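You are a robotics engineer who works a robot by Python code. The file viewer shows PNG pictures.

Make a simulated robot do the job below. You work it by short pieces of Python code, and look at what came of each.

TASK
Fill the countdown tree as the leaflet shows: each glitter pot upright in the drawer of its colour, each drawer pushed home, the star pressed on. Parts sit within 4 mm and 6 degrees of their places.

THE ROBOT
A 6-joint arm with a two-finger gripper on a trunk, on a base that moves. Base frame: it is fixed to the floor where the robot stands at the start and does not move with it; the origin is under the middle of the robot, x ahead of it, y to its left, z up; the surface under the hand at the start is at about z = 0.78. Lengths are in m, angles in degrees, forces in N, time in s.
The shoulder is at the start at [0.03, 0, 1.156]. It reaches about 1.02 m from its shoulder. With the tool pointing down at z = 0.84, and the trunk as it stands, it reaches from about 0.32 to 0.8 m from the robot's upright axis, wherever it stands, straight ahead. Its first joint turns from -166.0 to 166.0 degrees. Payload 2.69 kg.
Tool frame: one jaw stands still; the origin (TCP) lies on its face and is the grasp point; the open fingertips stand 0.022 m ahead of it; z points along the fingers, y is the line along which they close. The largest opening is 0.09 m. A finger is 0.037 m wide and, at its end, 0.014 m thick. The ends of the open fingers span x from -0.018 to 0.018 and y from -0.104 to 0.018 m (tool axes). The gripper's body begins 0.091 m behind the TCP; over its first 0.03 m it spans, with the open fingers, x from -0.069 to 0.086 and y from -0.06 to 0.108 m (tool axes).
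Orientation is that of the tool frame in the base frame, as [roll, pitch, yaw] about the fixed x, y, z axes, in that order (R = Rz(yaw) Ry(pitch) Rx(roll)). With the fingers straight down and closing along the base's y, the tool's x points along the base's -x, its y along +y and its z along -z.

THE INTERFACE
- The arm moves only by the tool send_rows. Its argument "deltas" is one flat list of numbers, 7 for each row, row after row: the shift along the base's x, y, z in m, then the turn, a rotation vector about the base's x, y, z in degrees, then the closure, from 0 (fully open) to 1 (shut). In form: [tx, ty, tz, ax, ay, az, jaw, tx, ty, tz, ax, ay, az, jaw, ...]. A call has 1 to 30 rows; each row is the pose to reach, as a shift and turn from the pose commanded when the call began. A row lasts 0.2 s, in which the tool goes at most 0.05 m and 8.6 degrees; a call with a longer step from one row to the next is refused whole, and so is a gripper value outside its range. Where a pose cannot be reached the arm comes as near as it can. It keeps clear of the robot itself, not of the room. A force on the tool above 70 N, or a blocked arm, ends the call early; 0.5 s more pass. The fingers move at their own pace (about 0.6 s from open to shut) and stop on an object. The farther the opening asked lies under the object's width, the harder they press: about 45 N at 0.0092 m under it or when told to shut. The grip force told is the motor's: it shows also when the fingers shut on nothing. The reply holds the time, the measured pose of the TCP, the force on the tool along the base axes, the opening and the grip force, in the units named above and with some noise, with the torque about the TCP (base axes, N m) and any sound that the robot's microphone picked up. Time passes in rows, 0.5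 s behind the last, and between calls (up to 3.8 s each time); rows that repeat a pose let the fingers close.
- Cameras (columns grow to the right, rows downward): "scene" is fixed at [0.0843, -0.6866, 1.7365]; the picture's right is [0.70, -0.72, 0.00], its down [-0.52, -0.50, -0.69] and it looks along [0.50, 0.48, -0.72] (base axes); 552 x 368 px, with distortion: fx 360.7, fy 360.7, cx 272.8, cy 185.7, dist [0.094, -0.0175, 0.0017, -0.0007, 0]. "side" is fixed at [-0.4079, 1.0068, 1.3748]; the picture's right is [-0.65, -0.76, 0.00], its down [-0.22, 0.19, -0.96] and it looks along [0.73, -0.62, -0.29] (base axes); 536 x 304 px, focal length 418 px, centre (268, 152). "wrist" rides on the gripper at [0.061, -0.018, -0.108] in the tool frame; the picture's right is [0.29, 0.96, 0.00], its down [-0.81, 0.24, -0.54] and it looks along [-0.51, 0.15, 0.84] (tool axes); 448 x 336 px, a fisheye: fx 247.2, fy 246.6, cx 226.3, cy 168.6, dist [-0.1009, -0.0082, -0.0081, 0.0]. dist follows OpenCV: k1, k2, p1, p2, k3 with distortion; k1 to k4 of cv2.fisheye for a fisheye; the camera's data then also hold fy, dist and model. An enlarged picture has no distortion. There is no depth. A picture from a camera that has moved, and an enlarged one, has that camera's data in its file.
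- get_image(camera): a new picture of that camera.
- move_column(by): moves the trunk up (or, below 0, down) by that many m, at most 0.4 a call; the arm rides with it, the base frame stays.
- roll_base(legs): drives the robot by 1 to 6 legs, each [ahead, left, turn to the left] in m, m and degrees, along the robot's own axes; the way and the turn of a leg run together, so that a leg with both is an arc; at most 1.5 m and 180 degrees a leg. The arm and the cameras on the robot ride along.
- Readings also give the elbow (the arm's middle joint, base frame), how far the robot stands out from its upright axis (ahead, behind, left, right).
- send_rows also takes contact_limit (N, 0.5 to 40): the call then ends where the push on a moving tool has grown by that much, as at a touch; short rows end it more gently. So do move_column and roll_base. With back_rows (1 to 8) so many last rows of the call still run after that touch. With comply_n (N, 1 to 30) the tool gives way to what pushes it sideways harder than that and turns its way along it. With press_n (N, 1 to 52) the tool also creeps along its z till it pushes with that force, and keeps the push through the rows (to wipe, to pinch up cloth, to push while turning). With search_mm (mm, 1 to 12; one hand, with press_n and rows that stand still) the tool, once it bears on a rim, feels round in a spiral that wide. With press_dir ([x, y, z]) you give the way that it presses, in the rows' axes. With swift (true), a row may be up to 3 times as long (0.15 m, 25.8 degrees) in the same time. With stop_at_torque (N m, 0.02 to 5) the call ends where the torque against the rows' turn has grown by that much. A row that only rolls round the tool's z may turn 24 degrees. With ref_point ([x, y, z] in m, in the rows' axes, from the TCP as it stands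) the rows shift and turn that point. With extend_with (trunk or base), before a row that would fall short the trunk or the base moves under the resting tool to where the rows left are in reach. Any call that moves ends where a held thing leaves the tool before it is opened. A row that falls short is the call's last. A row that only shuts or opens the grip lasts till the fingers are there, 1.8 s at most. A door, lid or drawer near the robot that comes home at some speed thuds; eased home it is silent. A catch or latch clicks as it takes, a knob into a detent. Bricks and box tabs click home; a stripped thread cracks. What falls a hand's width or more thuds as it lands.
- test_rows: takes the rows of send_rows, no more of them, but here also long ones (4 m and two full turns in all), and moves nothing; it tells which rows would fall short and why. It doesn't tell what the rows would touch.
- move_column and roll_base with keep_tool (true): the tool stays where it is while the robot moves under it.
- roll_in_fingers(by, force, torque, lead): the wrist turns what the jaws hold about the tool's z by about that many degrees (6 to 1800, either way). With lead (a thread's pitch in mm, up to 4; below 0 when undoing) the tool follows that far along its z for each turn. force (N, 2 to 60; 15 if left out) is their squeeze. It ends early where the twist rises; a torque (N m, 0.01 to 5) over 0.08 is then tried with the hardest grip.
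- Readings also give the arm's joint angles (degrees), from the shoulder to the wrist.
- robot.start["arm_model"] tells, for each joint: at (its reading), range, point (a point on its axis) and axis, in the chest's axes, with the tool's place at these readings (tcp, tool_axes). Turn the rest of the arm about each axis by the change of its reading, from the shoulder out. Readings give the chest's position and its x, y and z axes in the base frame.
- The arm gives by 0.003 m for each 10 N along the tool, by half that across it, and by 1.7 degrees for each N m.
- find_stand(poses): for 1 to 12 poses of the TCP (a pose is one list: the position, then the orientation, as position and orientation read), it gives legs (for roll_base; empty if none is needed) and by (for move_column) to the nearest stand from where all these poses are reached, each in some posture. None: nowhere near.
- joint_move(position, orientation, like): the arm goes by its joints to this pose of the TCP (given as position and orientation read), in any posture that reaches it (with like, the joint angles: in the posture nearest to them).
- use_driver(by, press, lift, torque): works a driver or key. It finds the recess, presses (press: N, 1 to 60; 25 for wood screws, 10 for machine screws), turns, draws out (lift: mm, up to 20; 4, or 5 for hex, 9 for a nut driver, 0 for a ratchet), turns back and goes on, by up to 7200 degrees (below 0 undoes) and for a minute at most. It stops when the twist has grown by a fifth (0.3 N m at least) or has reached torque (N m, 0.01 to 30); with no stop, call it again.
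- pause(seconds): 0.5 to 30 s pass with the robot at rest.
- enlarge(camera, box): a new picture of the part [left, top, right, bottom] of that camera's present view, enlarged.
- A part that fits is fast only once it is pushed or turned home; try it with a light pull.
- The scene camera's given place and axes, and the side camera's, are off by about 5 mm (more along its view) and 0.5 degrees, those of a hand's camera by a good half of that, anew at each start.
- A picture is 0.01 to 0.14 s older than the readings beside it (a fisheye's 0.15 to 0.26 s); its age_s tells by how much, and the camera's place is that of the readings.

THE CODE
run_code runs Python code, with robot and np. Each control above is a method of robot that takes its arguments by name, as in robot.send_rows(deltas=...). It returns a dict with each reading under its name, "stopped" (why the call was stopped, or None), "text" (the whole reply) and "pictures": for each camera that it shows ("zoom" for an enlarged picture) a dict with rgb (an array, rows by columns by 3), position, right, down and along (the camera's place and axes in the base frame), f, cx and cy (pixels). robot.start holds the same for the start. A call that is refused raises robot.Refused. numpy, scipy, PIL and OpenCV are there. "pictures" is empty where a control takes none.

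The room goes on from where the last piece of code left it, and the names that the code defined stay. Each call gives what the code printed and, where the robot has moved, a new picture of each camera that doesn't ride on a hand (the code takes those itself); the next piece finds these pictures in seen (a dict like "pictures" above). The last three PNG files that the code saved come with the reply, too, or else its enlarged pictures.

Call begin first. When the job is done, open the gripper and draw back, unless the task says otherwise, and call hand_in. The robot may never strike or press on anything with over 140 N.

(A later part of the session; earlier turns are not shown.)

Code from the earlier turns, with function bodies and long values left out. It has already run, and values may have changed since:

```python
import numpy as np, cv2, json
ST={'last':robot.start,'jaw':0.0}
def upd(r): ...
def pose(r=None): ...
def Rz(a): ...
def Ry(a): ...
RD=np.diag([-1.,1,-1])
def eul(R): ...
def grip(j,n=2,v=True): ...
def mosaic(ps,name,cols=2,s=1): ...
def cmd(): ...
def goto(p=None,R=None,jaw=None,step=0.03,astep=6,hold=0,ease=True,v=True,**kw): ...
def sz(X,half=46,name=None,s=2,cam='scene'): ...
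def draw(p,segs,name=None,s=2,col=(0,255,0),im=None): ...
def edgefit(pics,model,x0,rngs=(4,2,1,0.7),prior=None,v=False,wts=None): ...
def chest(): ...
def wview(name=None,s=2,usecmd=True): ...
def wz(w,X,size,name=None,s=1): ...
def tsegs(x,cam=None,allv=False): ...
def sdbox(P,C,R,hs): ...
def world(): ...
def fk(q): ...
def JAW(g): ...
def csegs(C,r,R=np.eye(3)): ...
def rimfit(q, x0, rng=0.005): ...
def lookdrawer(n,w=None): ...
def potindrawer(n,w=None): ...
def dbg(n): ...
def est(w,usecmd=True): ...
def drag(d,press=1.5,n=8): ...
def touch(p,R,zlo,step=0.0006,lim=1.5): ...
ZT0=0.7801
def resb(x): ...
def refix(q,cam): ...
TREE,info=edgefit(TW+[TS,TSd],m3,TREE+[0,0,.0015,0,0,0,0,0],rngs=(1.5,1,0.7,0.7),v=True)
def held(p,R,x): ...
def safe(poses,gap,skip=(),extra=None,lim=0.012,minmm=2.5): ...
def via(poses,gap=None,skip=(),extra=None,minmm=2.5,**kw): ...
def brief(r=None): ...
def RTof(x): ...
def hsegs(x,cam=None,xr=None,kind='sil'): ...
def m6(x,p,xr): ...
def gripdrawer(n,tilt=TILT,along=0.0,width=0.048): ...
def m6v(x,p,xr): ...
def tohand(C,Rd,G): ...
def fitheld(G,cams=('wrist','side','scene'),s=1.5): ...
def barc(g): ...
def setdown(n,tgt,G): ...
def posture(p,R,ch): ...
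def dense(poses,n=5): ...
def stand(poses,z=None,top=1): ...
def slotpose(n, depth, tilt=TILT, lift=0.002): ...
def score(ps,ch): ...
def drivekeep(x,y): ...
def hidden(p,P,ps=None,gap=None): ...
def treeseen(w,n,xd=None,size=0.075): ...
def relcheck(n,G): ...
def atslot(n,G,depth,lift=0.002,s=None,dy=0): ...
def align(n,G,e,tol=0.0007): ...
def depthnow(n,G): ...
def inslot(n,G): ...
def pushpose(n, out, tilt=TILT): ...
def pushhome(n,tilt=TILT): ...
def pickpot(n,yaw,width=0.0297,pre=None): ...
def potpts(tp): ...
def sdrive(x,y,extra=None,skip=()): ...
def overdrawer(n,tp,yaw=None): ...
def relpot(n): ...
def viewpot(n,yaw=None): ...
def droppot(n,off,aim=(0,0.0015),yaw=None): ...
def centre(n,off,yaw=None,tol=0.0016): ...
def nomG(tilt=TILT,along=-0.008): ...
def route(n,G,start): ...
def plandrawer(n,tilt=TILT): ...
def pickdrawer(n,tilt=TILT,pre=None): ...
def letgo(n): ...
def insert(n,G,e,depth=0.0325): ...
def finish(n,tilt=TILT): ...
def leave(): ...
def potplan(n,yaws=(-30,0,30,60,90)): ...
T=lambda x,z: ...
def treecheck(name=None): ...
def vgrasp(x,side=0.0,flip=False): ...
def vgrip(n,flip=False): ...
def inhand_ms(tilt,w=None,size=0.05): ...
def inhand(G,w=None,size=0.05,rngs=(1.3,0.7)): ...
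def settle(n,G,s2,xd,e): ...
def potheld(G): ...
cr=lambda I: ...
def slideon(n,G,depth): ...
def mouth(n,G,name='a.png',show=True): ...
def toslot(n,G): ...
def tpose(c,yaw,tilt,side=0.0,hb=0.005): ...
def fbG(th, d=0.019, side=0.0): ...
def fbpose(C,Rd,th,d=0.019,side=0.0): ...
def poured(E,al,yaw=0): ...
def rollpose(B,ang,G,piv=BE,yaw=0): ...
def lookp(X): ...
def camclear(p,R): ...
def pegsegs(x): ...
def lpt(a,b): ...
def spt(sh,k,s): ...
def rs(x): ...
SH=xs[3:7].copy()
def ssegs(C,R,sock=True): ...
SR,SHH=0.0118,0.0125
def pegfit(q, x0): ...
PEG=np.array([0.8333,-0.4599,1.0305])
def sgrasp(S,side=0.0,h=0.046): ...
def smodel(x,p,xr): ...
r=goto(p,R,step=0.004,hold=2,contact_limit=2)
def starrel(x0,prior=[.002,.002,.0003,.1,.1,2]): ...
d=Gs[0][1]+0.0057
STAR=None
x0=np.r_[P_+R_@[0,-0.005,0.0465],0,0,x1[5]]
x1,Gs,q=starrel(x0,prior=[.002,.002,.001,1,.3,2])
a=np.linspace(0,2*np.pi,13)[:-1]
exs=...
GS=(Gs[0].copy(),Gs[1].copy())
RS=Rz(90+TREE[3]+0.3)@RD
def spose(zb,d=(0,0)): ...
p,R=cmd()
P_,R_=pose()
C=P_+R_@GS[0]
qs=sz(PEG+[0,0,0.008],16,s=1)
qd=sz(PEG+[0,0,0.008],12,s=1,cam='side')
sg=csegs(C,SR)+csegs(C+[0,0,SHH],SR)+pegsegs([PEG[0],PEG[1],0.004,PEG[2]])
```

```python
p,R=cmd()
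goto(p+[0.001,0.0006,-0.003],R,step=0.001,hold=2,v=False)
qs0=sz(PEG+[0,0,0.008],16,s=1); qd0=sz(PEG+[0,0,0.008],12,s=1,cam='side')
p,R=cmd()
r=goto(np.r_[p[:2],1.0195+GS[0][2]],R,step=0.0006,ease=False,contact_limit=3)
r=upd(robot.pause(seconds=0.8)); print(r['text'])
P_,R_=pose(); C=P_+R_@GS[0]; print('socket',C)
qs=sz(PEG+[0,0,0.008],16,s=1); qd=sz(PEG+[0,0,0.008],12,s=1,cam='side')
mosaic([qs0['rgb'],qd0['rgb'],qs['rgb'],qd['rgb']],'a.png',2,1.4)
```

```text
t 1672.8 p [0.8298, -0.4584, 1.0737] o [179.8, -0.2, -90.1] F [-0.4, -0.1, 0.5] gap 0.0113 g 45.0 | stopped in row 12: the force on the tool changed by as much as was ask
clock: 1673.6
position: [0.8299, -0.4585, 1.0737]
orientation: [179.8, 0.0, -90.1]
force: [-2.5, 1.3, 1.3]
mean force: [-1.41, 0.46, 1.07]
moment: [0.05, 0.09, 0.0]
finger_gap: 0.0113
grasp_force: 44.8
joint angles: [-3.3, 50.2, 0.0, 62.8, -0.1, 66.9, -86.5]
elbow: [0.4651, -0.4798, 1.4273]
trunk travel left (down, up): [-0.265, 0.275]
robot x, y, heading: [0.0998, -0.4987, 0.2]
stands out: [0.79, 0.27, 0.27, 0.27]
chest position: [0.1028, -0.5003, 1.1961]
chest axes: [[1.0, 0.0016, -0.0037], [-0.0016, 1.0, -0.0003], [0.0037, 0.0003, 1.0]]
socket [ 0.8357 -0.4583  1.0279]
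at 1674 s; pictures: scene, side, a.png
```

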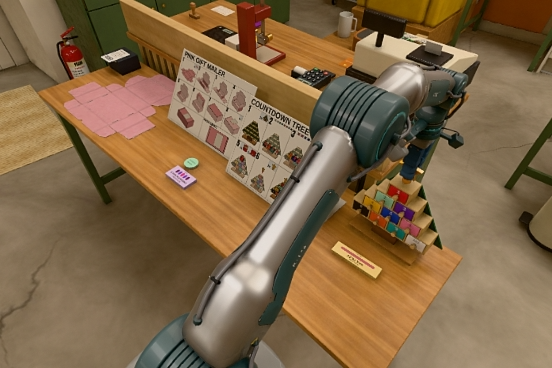

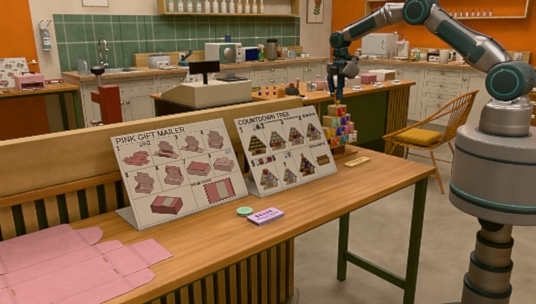

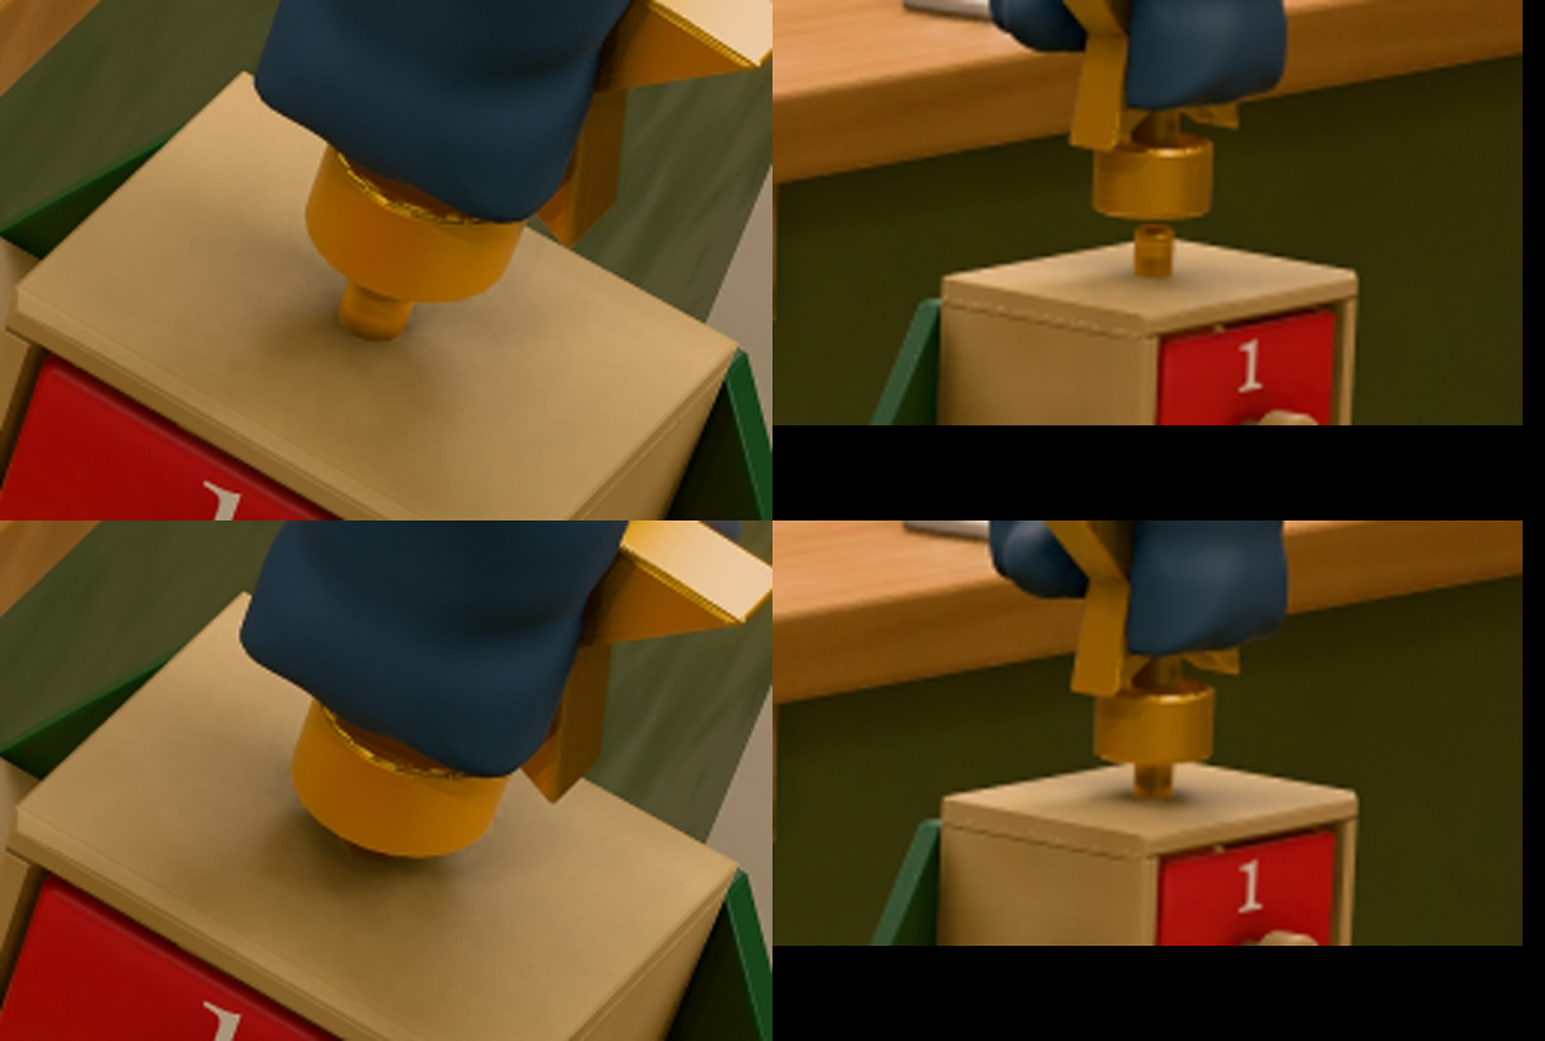

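```python
p,R=cmd()
goto(p+[-0.0006,0.0001,0],R,step=0.0004,hold=2,v=False)
def srep():
    r=ST['last']; P_,R_=pose(); C=P_+R_@GS[0]; print('socket',C.round(4),r.get('mean force'),r['moment'],r['finger_gap'],[l for l in r['text'].split('\n') if 'sound' in l or 'stopped' in l or 'heard' in l]); return C,np.array(r.get('mean force',r['force']))
C,F=srep()
for it in range(8):
    p,R=cmd(); lat=np.clip(F[:2]*0.00015,-0.0005,0.0005) if np.linalg.norm(F[:2])>0.8 else np.zeros(2)
    r=goto(p+np.r_[lat,-0.0015],R,step=0.0005,ease=False,hold=3,v=False)
    C,F=srep()
    if F[2]>9 or np.linalg.norm(F[:2])>5: break
qs=sz(PEG+[0,0,0.008],16,s=1); qd=sz(PEG+[0,0,0.008],12,s=1,cam='side')
mosaic([qs['rgb'],qd['rgb']],'a.png',2,1.4)
```

```text
socket [ 0.8362 -0.4587  1.0285] [-1.07, -0.25, 1.26] [-0.04, 0.01, -0.01] 0.0113 []
socket [ 0.8347 -0.4581  1.0267] [-0.1, -0.31, 0.0] [-0.01, -0.02, -0.01] 0.0113 []
socket [ 0.8341 -0.4591  1.0244] [-0.92, -0.16, -0.18] [0.0, 0.0, 0.0] 0.0113 []
socket [ 0.834  -0.4589  1.024 ] [-0.3, -0.22, -0.09] [-0.04, 0.0, 0.02] 0.0113 []
socket [ 0.8328 -0.4579  1.0229] [-0.39, -0.57, -0.39] [-0.02, 0.03, 0.02] 0.0113 []
socket [ 0.8335 -0.4588  1.0187] [-1.4, -0.37, -0.3] [0.12, -0.06, 0.0] 0.0113 ['heard: snap']
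socket [ 0.8335 -0.4588  1.0187] [-0.97, -0.92, 0.6] [0.1, -0.05, 0.0] 0.0113 []
socket [ 0.8335 -0.4588  1.0187] [-1.27, -0.86, 5.01] [0.06, -0.02, -0.02] 0.0113 []
socket [ 0.8336 -0.4588  1.0187] [0.23, 0.53, 8.82] [0.1, -0.01, -0.02] 0.0113 []
at 1687 s; pictures: scene, side, a.png
```

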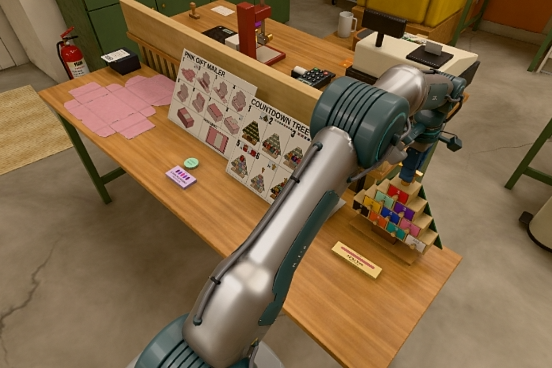

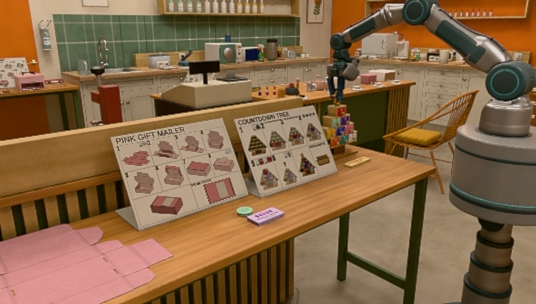

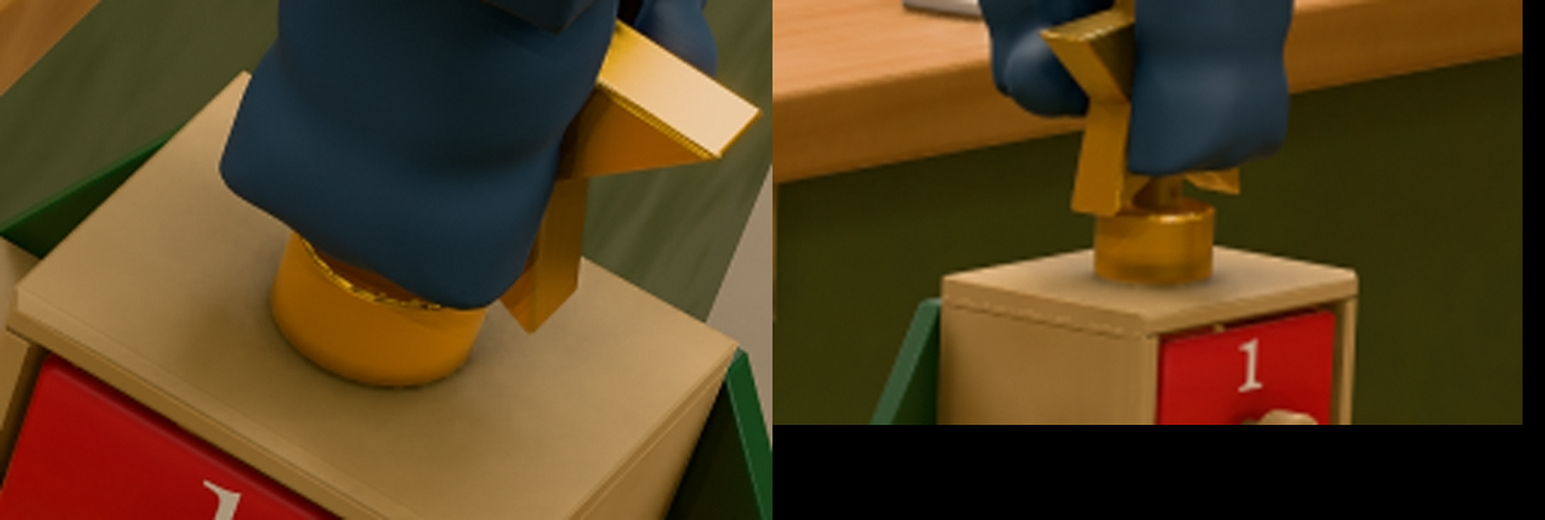

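```python
p,R=cmd()
goto(p+[0,0,-0.0015],R,step=0.0005,ease=False,hold=4,v=False); C,F=srep()
for it in range(8):
    p,R=cmd(); dz=np.clip((F[2]+2.6)*0.00028,0.0003,0.002)
    goto(p+[0,0,dz],R,step=0.0005,ease=False,hold=4,v=False); C,F=srep()
    if F[2]<-2.0 or C[2]>1.0205: break
```

```text
socket [ 0.8336 -0.4588  1.0187] [-1.96, -0.83, 10.55] [0.05, 0.01, -0.01] 0.0113 []
socket [ 0.8335 -0.4588  1.0187] [-1.49, -0.62, 4.94] [0.09, -0.03, 0.0] 0.0113 []
socket [ 0.8335 -0.4588  1.0187] [-0.87, -1.01, 3.03] [0.07, -0.04, -0.03] 0.0113 []
socket [ 0.8335 -0.4588  1.0187] [-0.67, -0.41, -1.7] [0.08, -0.05, -0.02] 0.0113 []
socket [ 0.8335 -0.4588  1.0187] [-0.63, -0.65, -1.99] [0.09, -0.07, -0.03] 0.0113 []
socket [ 0.8336 -0.4588  1.0187] [-0.62, -1.06, -4.42] [0.07, -0.08, -0.01] 0.0113 []
at 1696 s; pictures: scene, side
```

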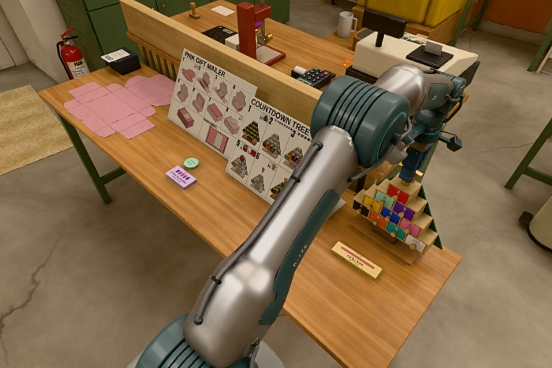

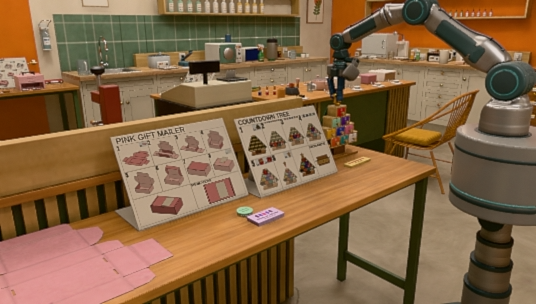

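```python
p,R=cmd()
goto(p+[-0.0002,-0.0002,-0.0013],R,step=0.0005,ease=False,hold=4,v=False); C,F=srep()
grip(JAW(0.014),v=False); grip(JAW(0.034),n=2)
p,R=cmd()
goto(p+[-0.007,0,0],R,step=0.0015,hold=1,v=False)
r=goto(p+[-0.008,0,0.075],R,step=0.005,hold=2,contact_limit=3); assert not r['stopped']
x1,Gs2,q=starrel(np.r_[PEG[:2],1.0200,0,0,TREE[3]],prior=[.002,.002,.001,.5,.5,3])
mosaic([q['rgb'],draw(q,ssegs(x1[:3],RTof(x1)),s=1)],'a.png',2,1.4)
```

```text
socket [ 0.8335 -0.4588  1.0187] [-1.06, -0.88, -2.3] [0.09, -0.07, -0.01] 0.0113 []
t 1699.3 p [0.8262, -0.4583, 1.0656] o [-179.9, -0.1, -90.1] F [0.8, -0.9, 0.1] gap 0.0342 g 0.3 |  mean force: [-0.82, -0.13, 0.28]
t 1705.5 p [0.8195, -0.4587, 1.1394] o [-179.9, -0.1, -90.1] F [0.7, -0.8, 0.6] gap 0.0342 g 0.0 |  mean force: [-0.06, 0.1, -0.34]
star [ 0.8328 -0.4631  1.024  -2.8769 -0.4522 -0.4601] [(90, 0.09, 0.8)] in tool [  4.  -13.4 115.7] yaw rel 0.4
at 1706 s; pictures: scene, side, a.png
```

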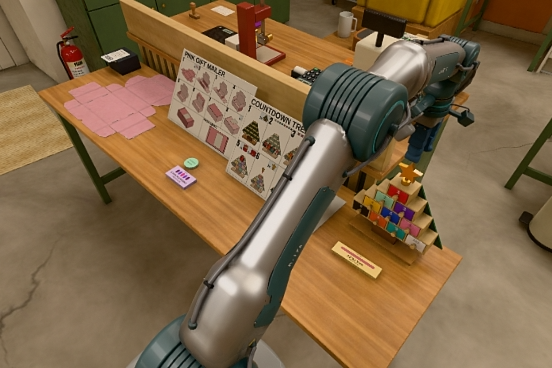

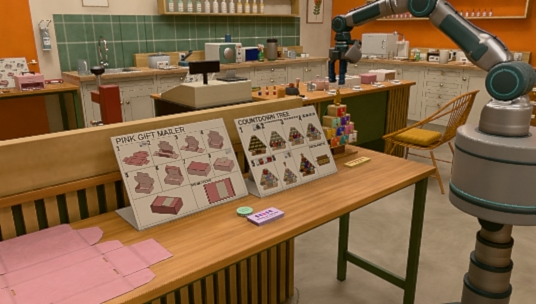

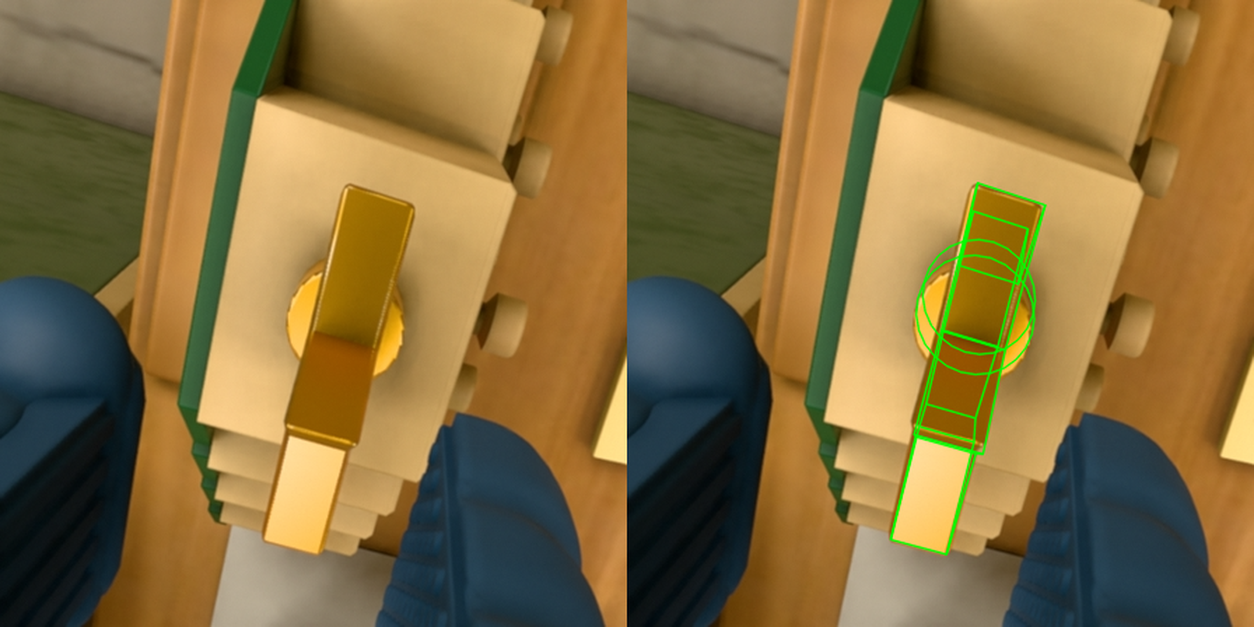

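```python
_world=world
def world():
    Wd=_world(); Wd['star']=[lambda P:sdbox(P,np.array([PEG[0],PEG[1],1.058]),np.eye(3),np.array([.012,.034,.039]))]; return Wd
via([(np.array([0.68,-0.46,1.15]),RS),(np.array([0.66,-0.44,1.13]),RD)],gap=0.085,step=0.025)
FV=[]
for p,R,X,sz_ in [(np.array([0.745,-0.425,1.10]),Ry(-38)@RD,np.array([0.833,-0.4595,1.05]),0.055),(np.array([0.70,-0.42,1.01]),Ry(-38)@RD,np.array([0.807,-0.4595,0.94]),0.075)]:
    print(np.round(posture(p,R,chest()[0])))
    if posture(p,R,chest()[0])[1]<12: continue
    via([(p,R)],gap=0.085,step=0.02,minmm=10); w=wview(); FV.append(wz(w,X,sz_))
x0=np.r_[PEG[:2],1.0203,0,0,TREE[3]]
mosaic([draw(FV[0],ssegs(x0[:3],RTof(x0))+tsegs(TREE),s=1),FV[0]['rgb']]+[q['rgb'] for q in FV[1:]],'a.png',2,1.6)
```

```text
at [0.6603, -0.4405, 1.1314] [180.0, 0.1, -180.0] q [-6.4, 23.8, 0.0, 100.8, -0.1, 55.1, 6.4] gap 0.0844
[104.  10. -34.]
[ 114.   10. -138.]
Traceback (most recent call last):
  File "code149", line 11, in <module>
    mosaic([draw(FV[0],ssegs(x0[:3],RTof(x0))+tsegs(TREE),s=1),FV[0]['rgb']]+[q['rgb'] for q in FV[1:]],'a.png',2,1.6)
                 ~~^^^
IndexError: list index out of range
at 1712 s; pictures: scene, side
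```

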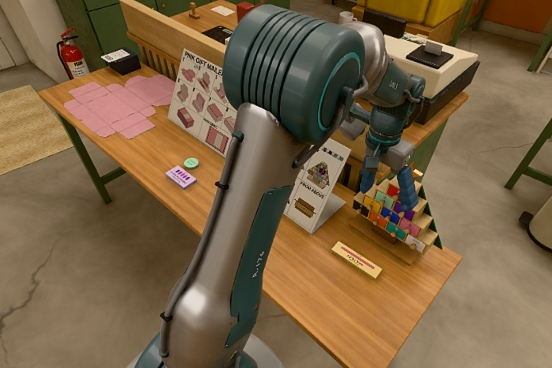

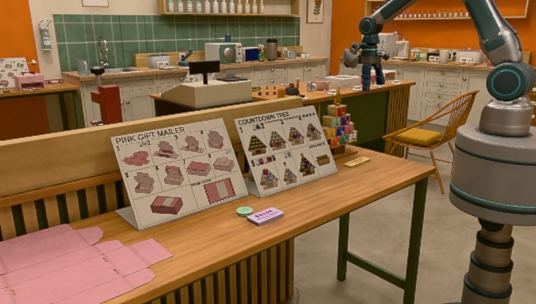

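```python
via([(np.array([0.60,-0.44,1.20]),RD)],gap=0.085)
r=upd(robot.move_column(by=-0.255)); r=upd(robot.pause(seconds=0.5)); ST['cmd']=pose(); ST['n']=1; brief(r)
sdrive(0.0,-0.48)
FV=[]
for p,R,X,sz_ in [(np.array([0.745,-0.425,1.10]),Ry(-38)@RD,np.array([0.833,-0.4595,1.05]),0.055),(np.array([0.71,-0.42,1.0]),Ry(-35)@RD,np.array([0.807,-0.4595,0.94]),0.075)]:
    ps=posture(p,R,chest()[0]); print(np.round(ps))
    if ps[1]<15: continue
    via([(p,R)],gap=0.085,step=0.02,minmm=10); w=wview(); FV.append(wz(w,X,sz_))
x0=np.r_[PEG[:2],1.0203,0,0,TREE[3]]
mosaic([draw(FV[0],ssegs(x0[:3],RTof(x0))+tsegs(TREE),s=1),FV[0]['rgb']]+[q['rgb'] for q in FV[1:]],'a.png',2,1.6)
```

```text
at [0.5999, -0.4381, 1.2] [180.0, 0.2, -180.0] q [-7.3, 12.1, 0.0, 106.5, -0.1, 61.0, 7.3] gap 0.0844
t 1717.9 p [0.599, -0.4399, 0.9458] o [180.0, 0.1, -180.0] F [0.3, 0.8, 0.1] gap 0.0844 g 0.1 |  mean force: [0.22, -0.22, -0.24]
chest [-0.0048 -0.4786  0.942 ] tcp [0.4947, -0.4198, 0.9445] [180.0, 0.1, 179.9]
[62. 51. -4.]
at [0.7443, -0.4258, 1.1007] [-179.7, 37.9, -179.9] q [-5.6, 23.4, 0.0, 73.8, -4.9, 45.0, 7.7] gap 0.0844
[79. 39. -6.]
at [0.711, -0.4206, 1.0003] [-179.9, 35.0, -180.0] q [-6.2, 22.0, 0.0, 90.5, -6.4, 32.6, 10.4] gap 0.0844
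at 1726 s; pictures: scene, side, a.png
```

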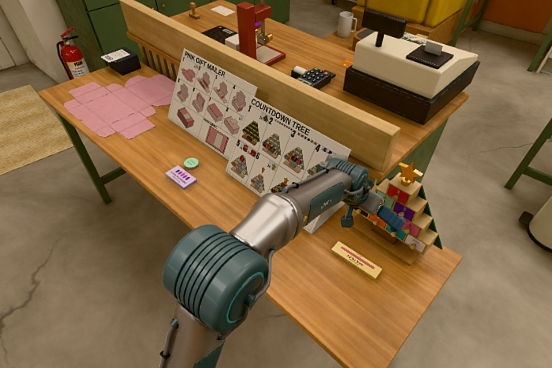

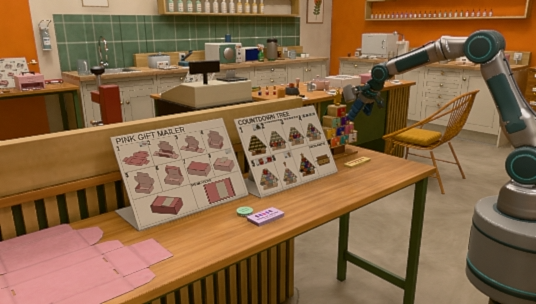

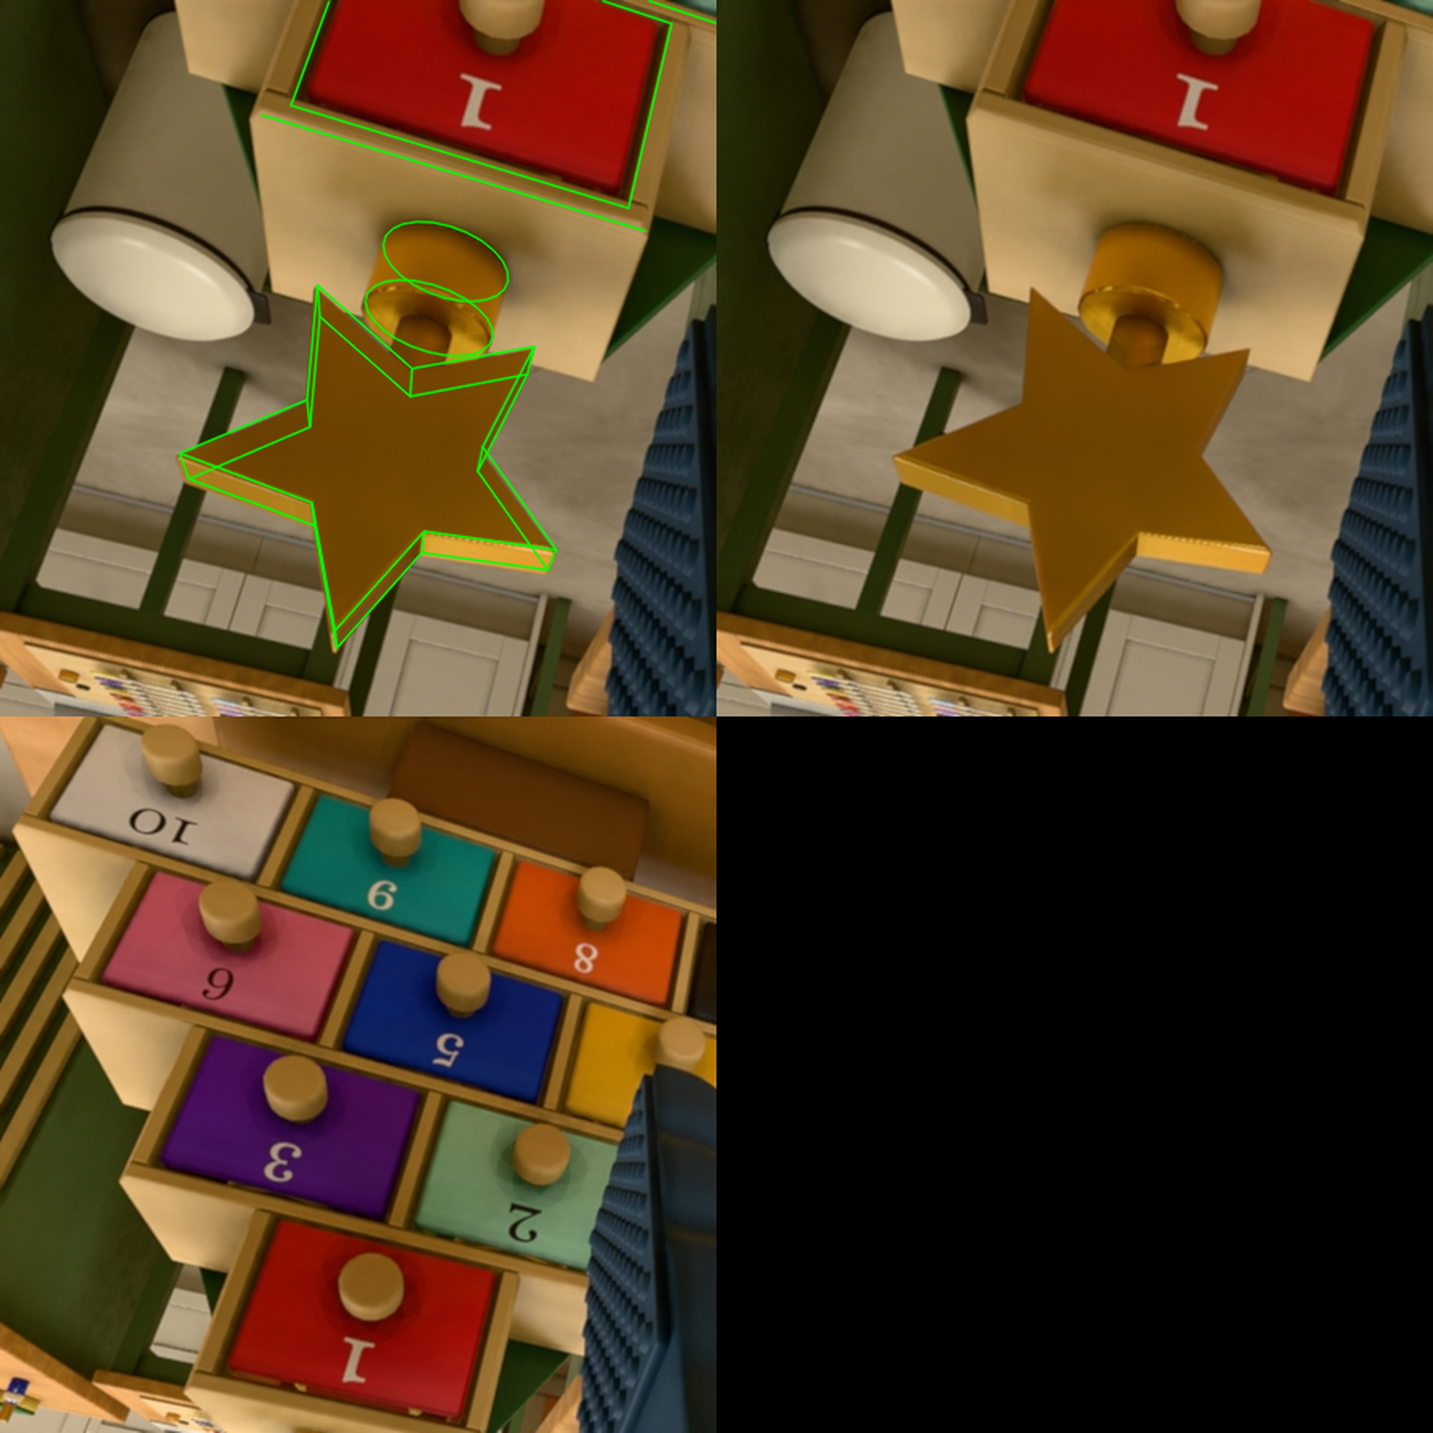

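```python
via([(np.array([0.58,-0.44,1.02]),Ry(-20)@RD),(np.array([0.46,-0.48,1.02]),RD)],gap=0.088,step=0.025)
sdrive(-0.22,-0.40)
a=sz(np.array([0.82,-0.4595,0.95]),62,s=1); b=sz(lpt(0.37,0.22),32,s=1); c=sz(lpt(0.12,0.22),32,s=1); d=sz(np.array([0.82,-0.4595,0.95]),48,s=1,cam='side')
mosaic([draw(a,tsegs(TREE),s=1),b['rgb'],c['rgb'],d['rgb']],'a.png',2,1.45)
s0=robot.start['pictures']['scene']['rgb']; s1=robot.get_image(camera='scene')['pictures']['scene']['rgb']
mosaic([s0,s1,((s0.astype(int)+s1)//2).astype(np.uint8),np.clip(np.abs(s0.astype(int)-s1)*3,0,255).astype(np.uint8)],'b.png',2,1.45)
```

```text
at [0.4608, -0.4798, 1.0201] [180.0, 0.2, -180.0] q [0.1, 3.8, 0.0, 105.4, 0.1, 70.4, -0.2] gap 0.0877
chest [-0.2179 -0.4026  0.9415] tcp [0.2458, -0.4019, 1.0206] [180.0, 0.1, -179.9]
at 1733 s; pictures: scene, side, a.png, b.png
```

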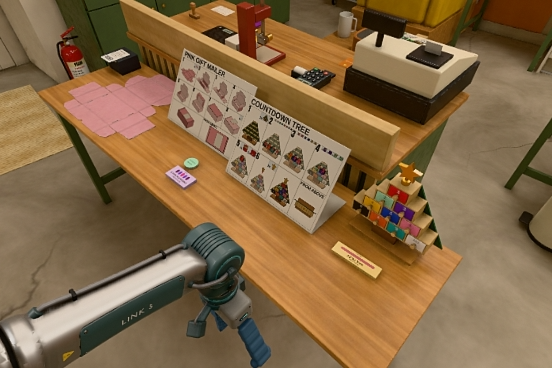

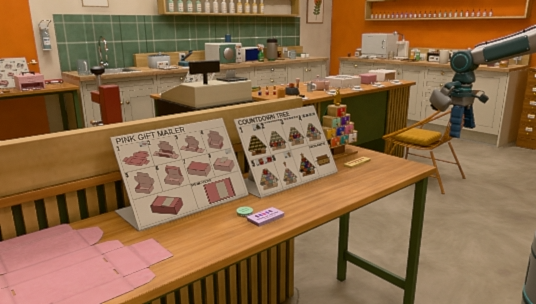

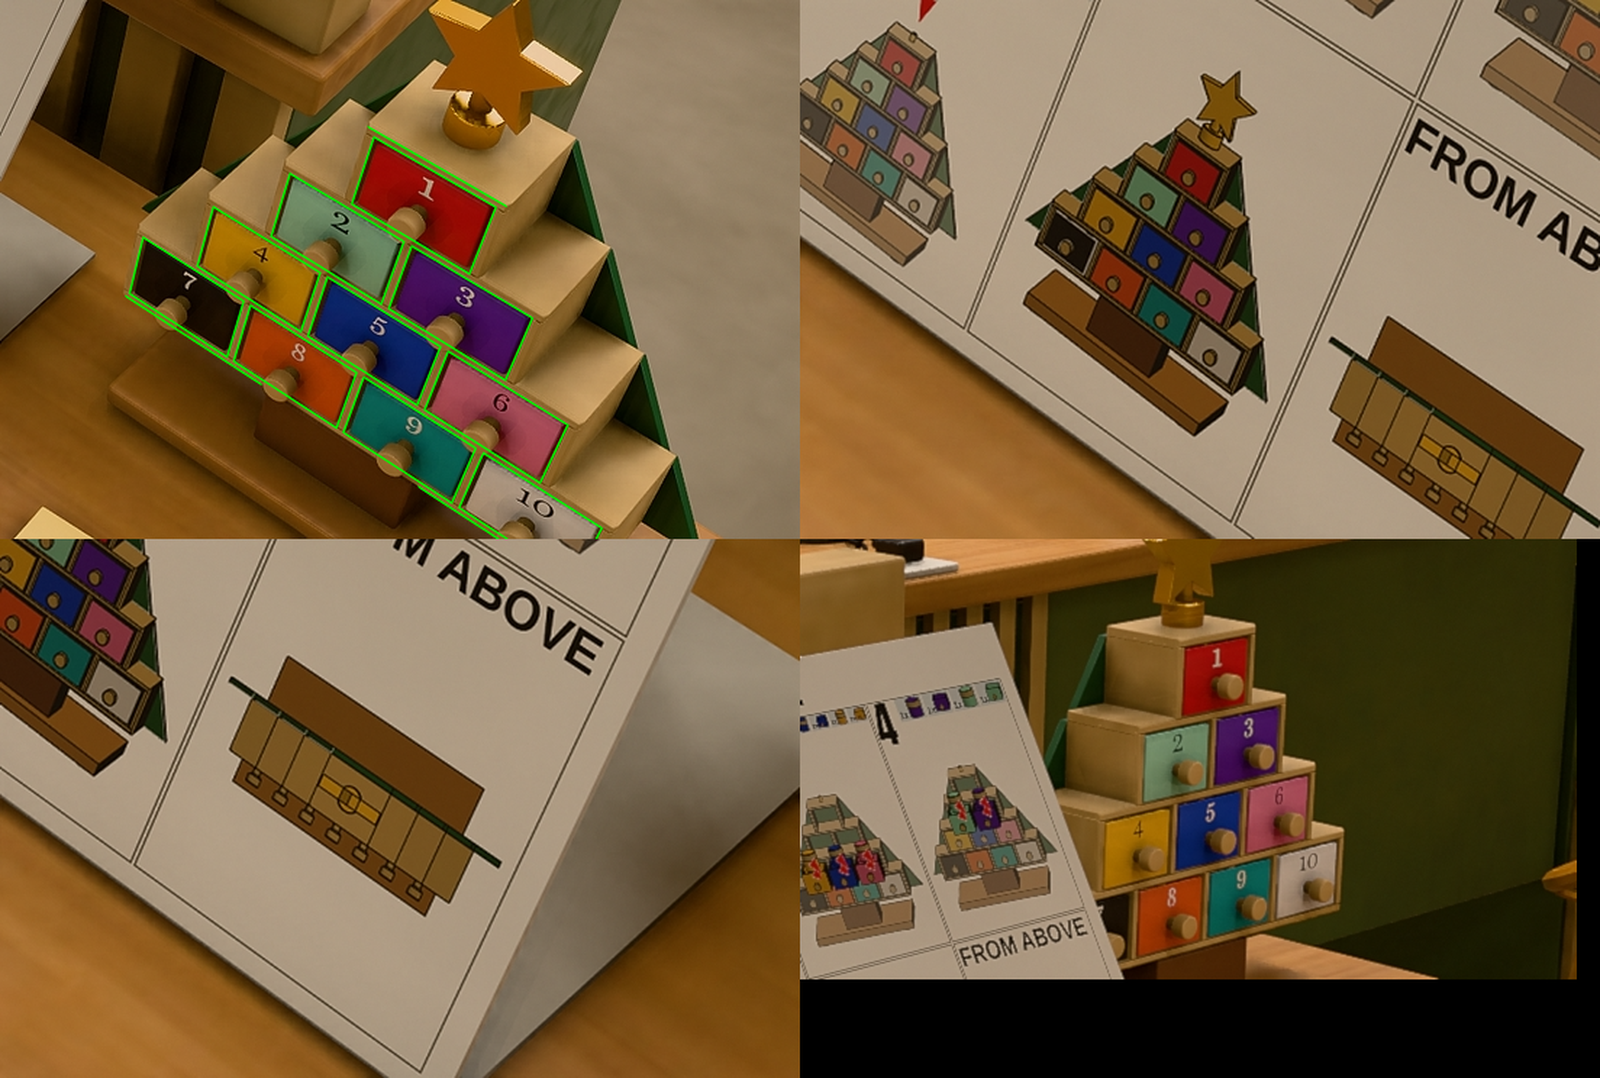

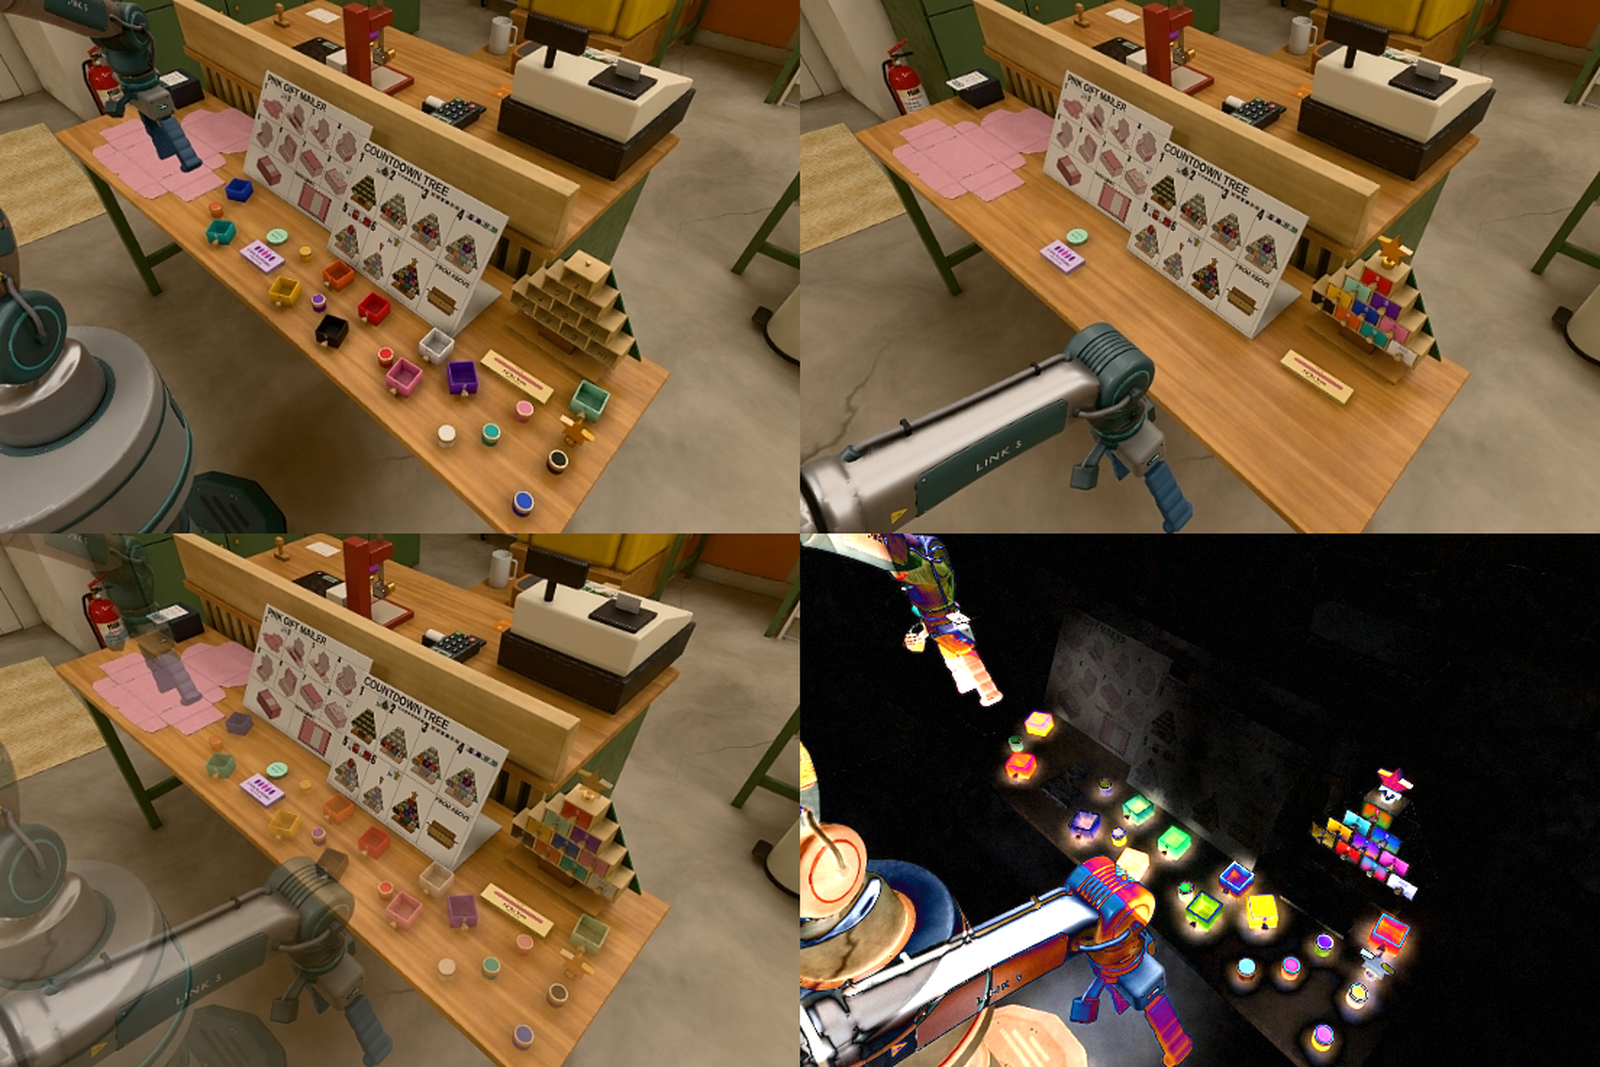

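Request:
hand_in()

```text
Handed in.
```

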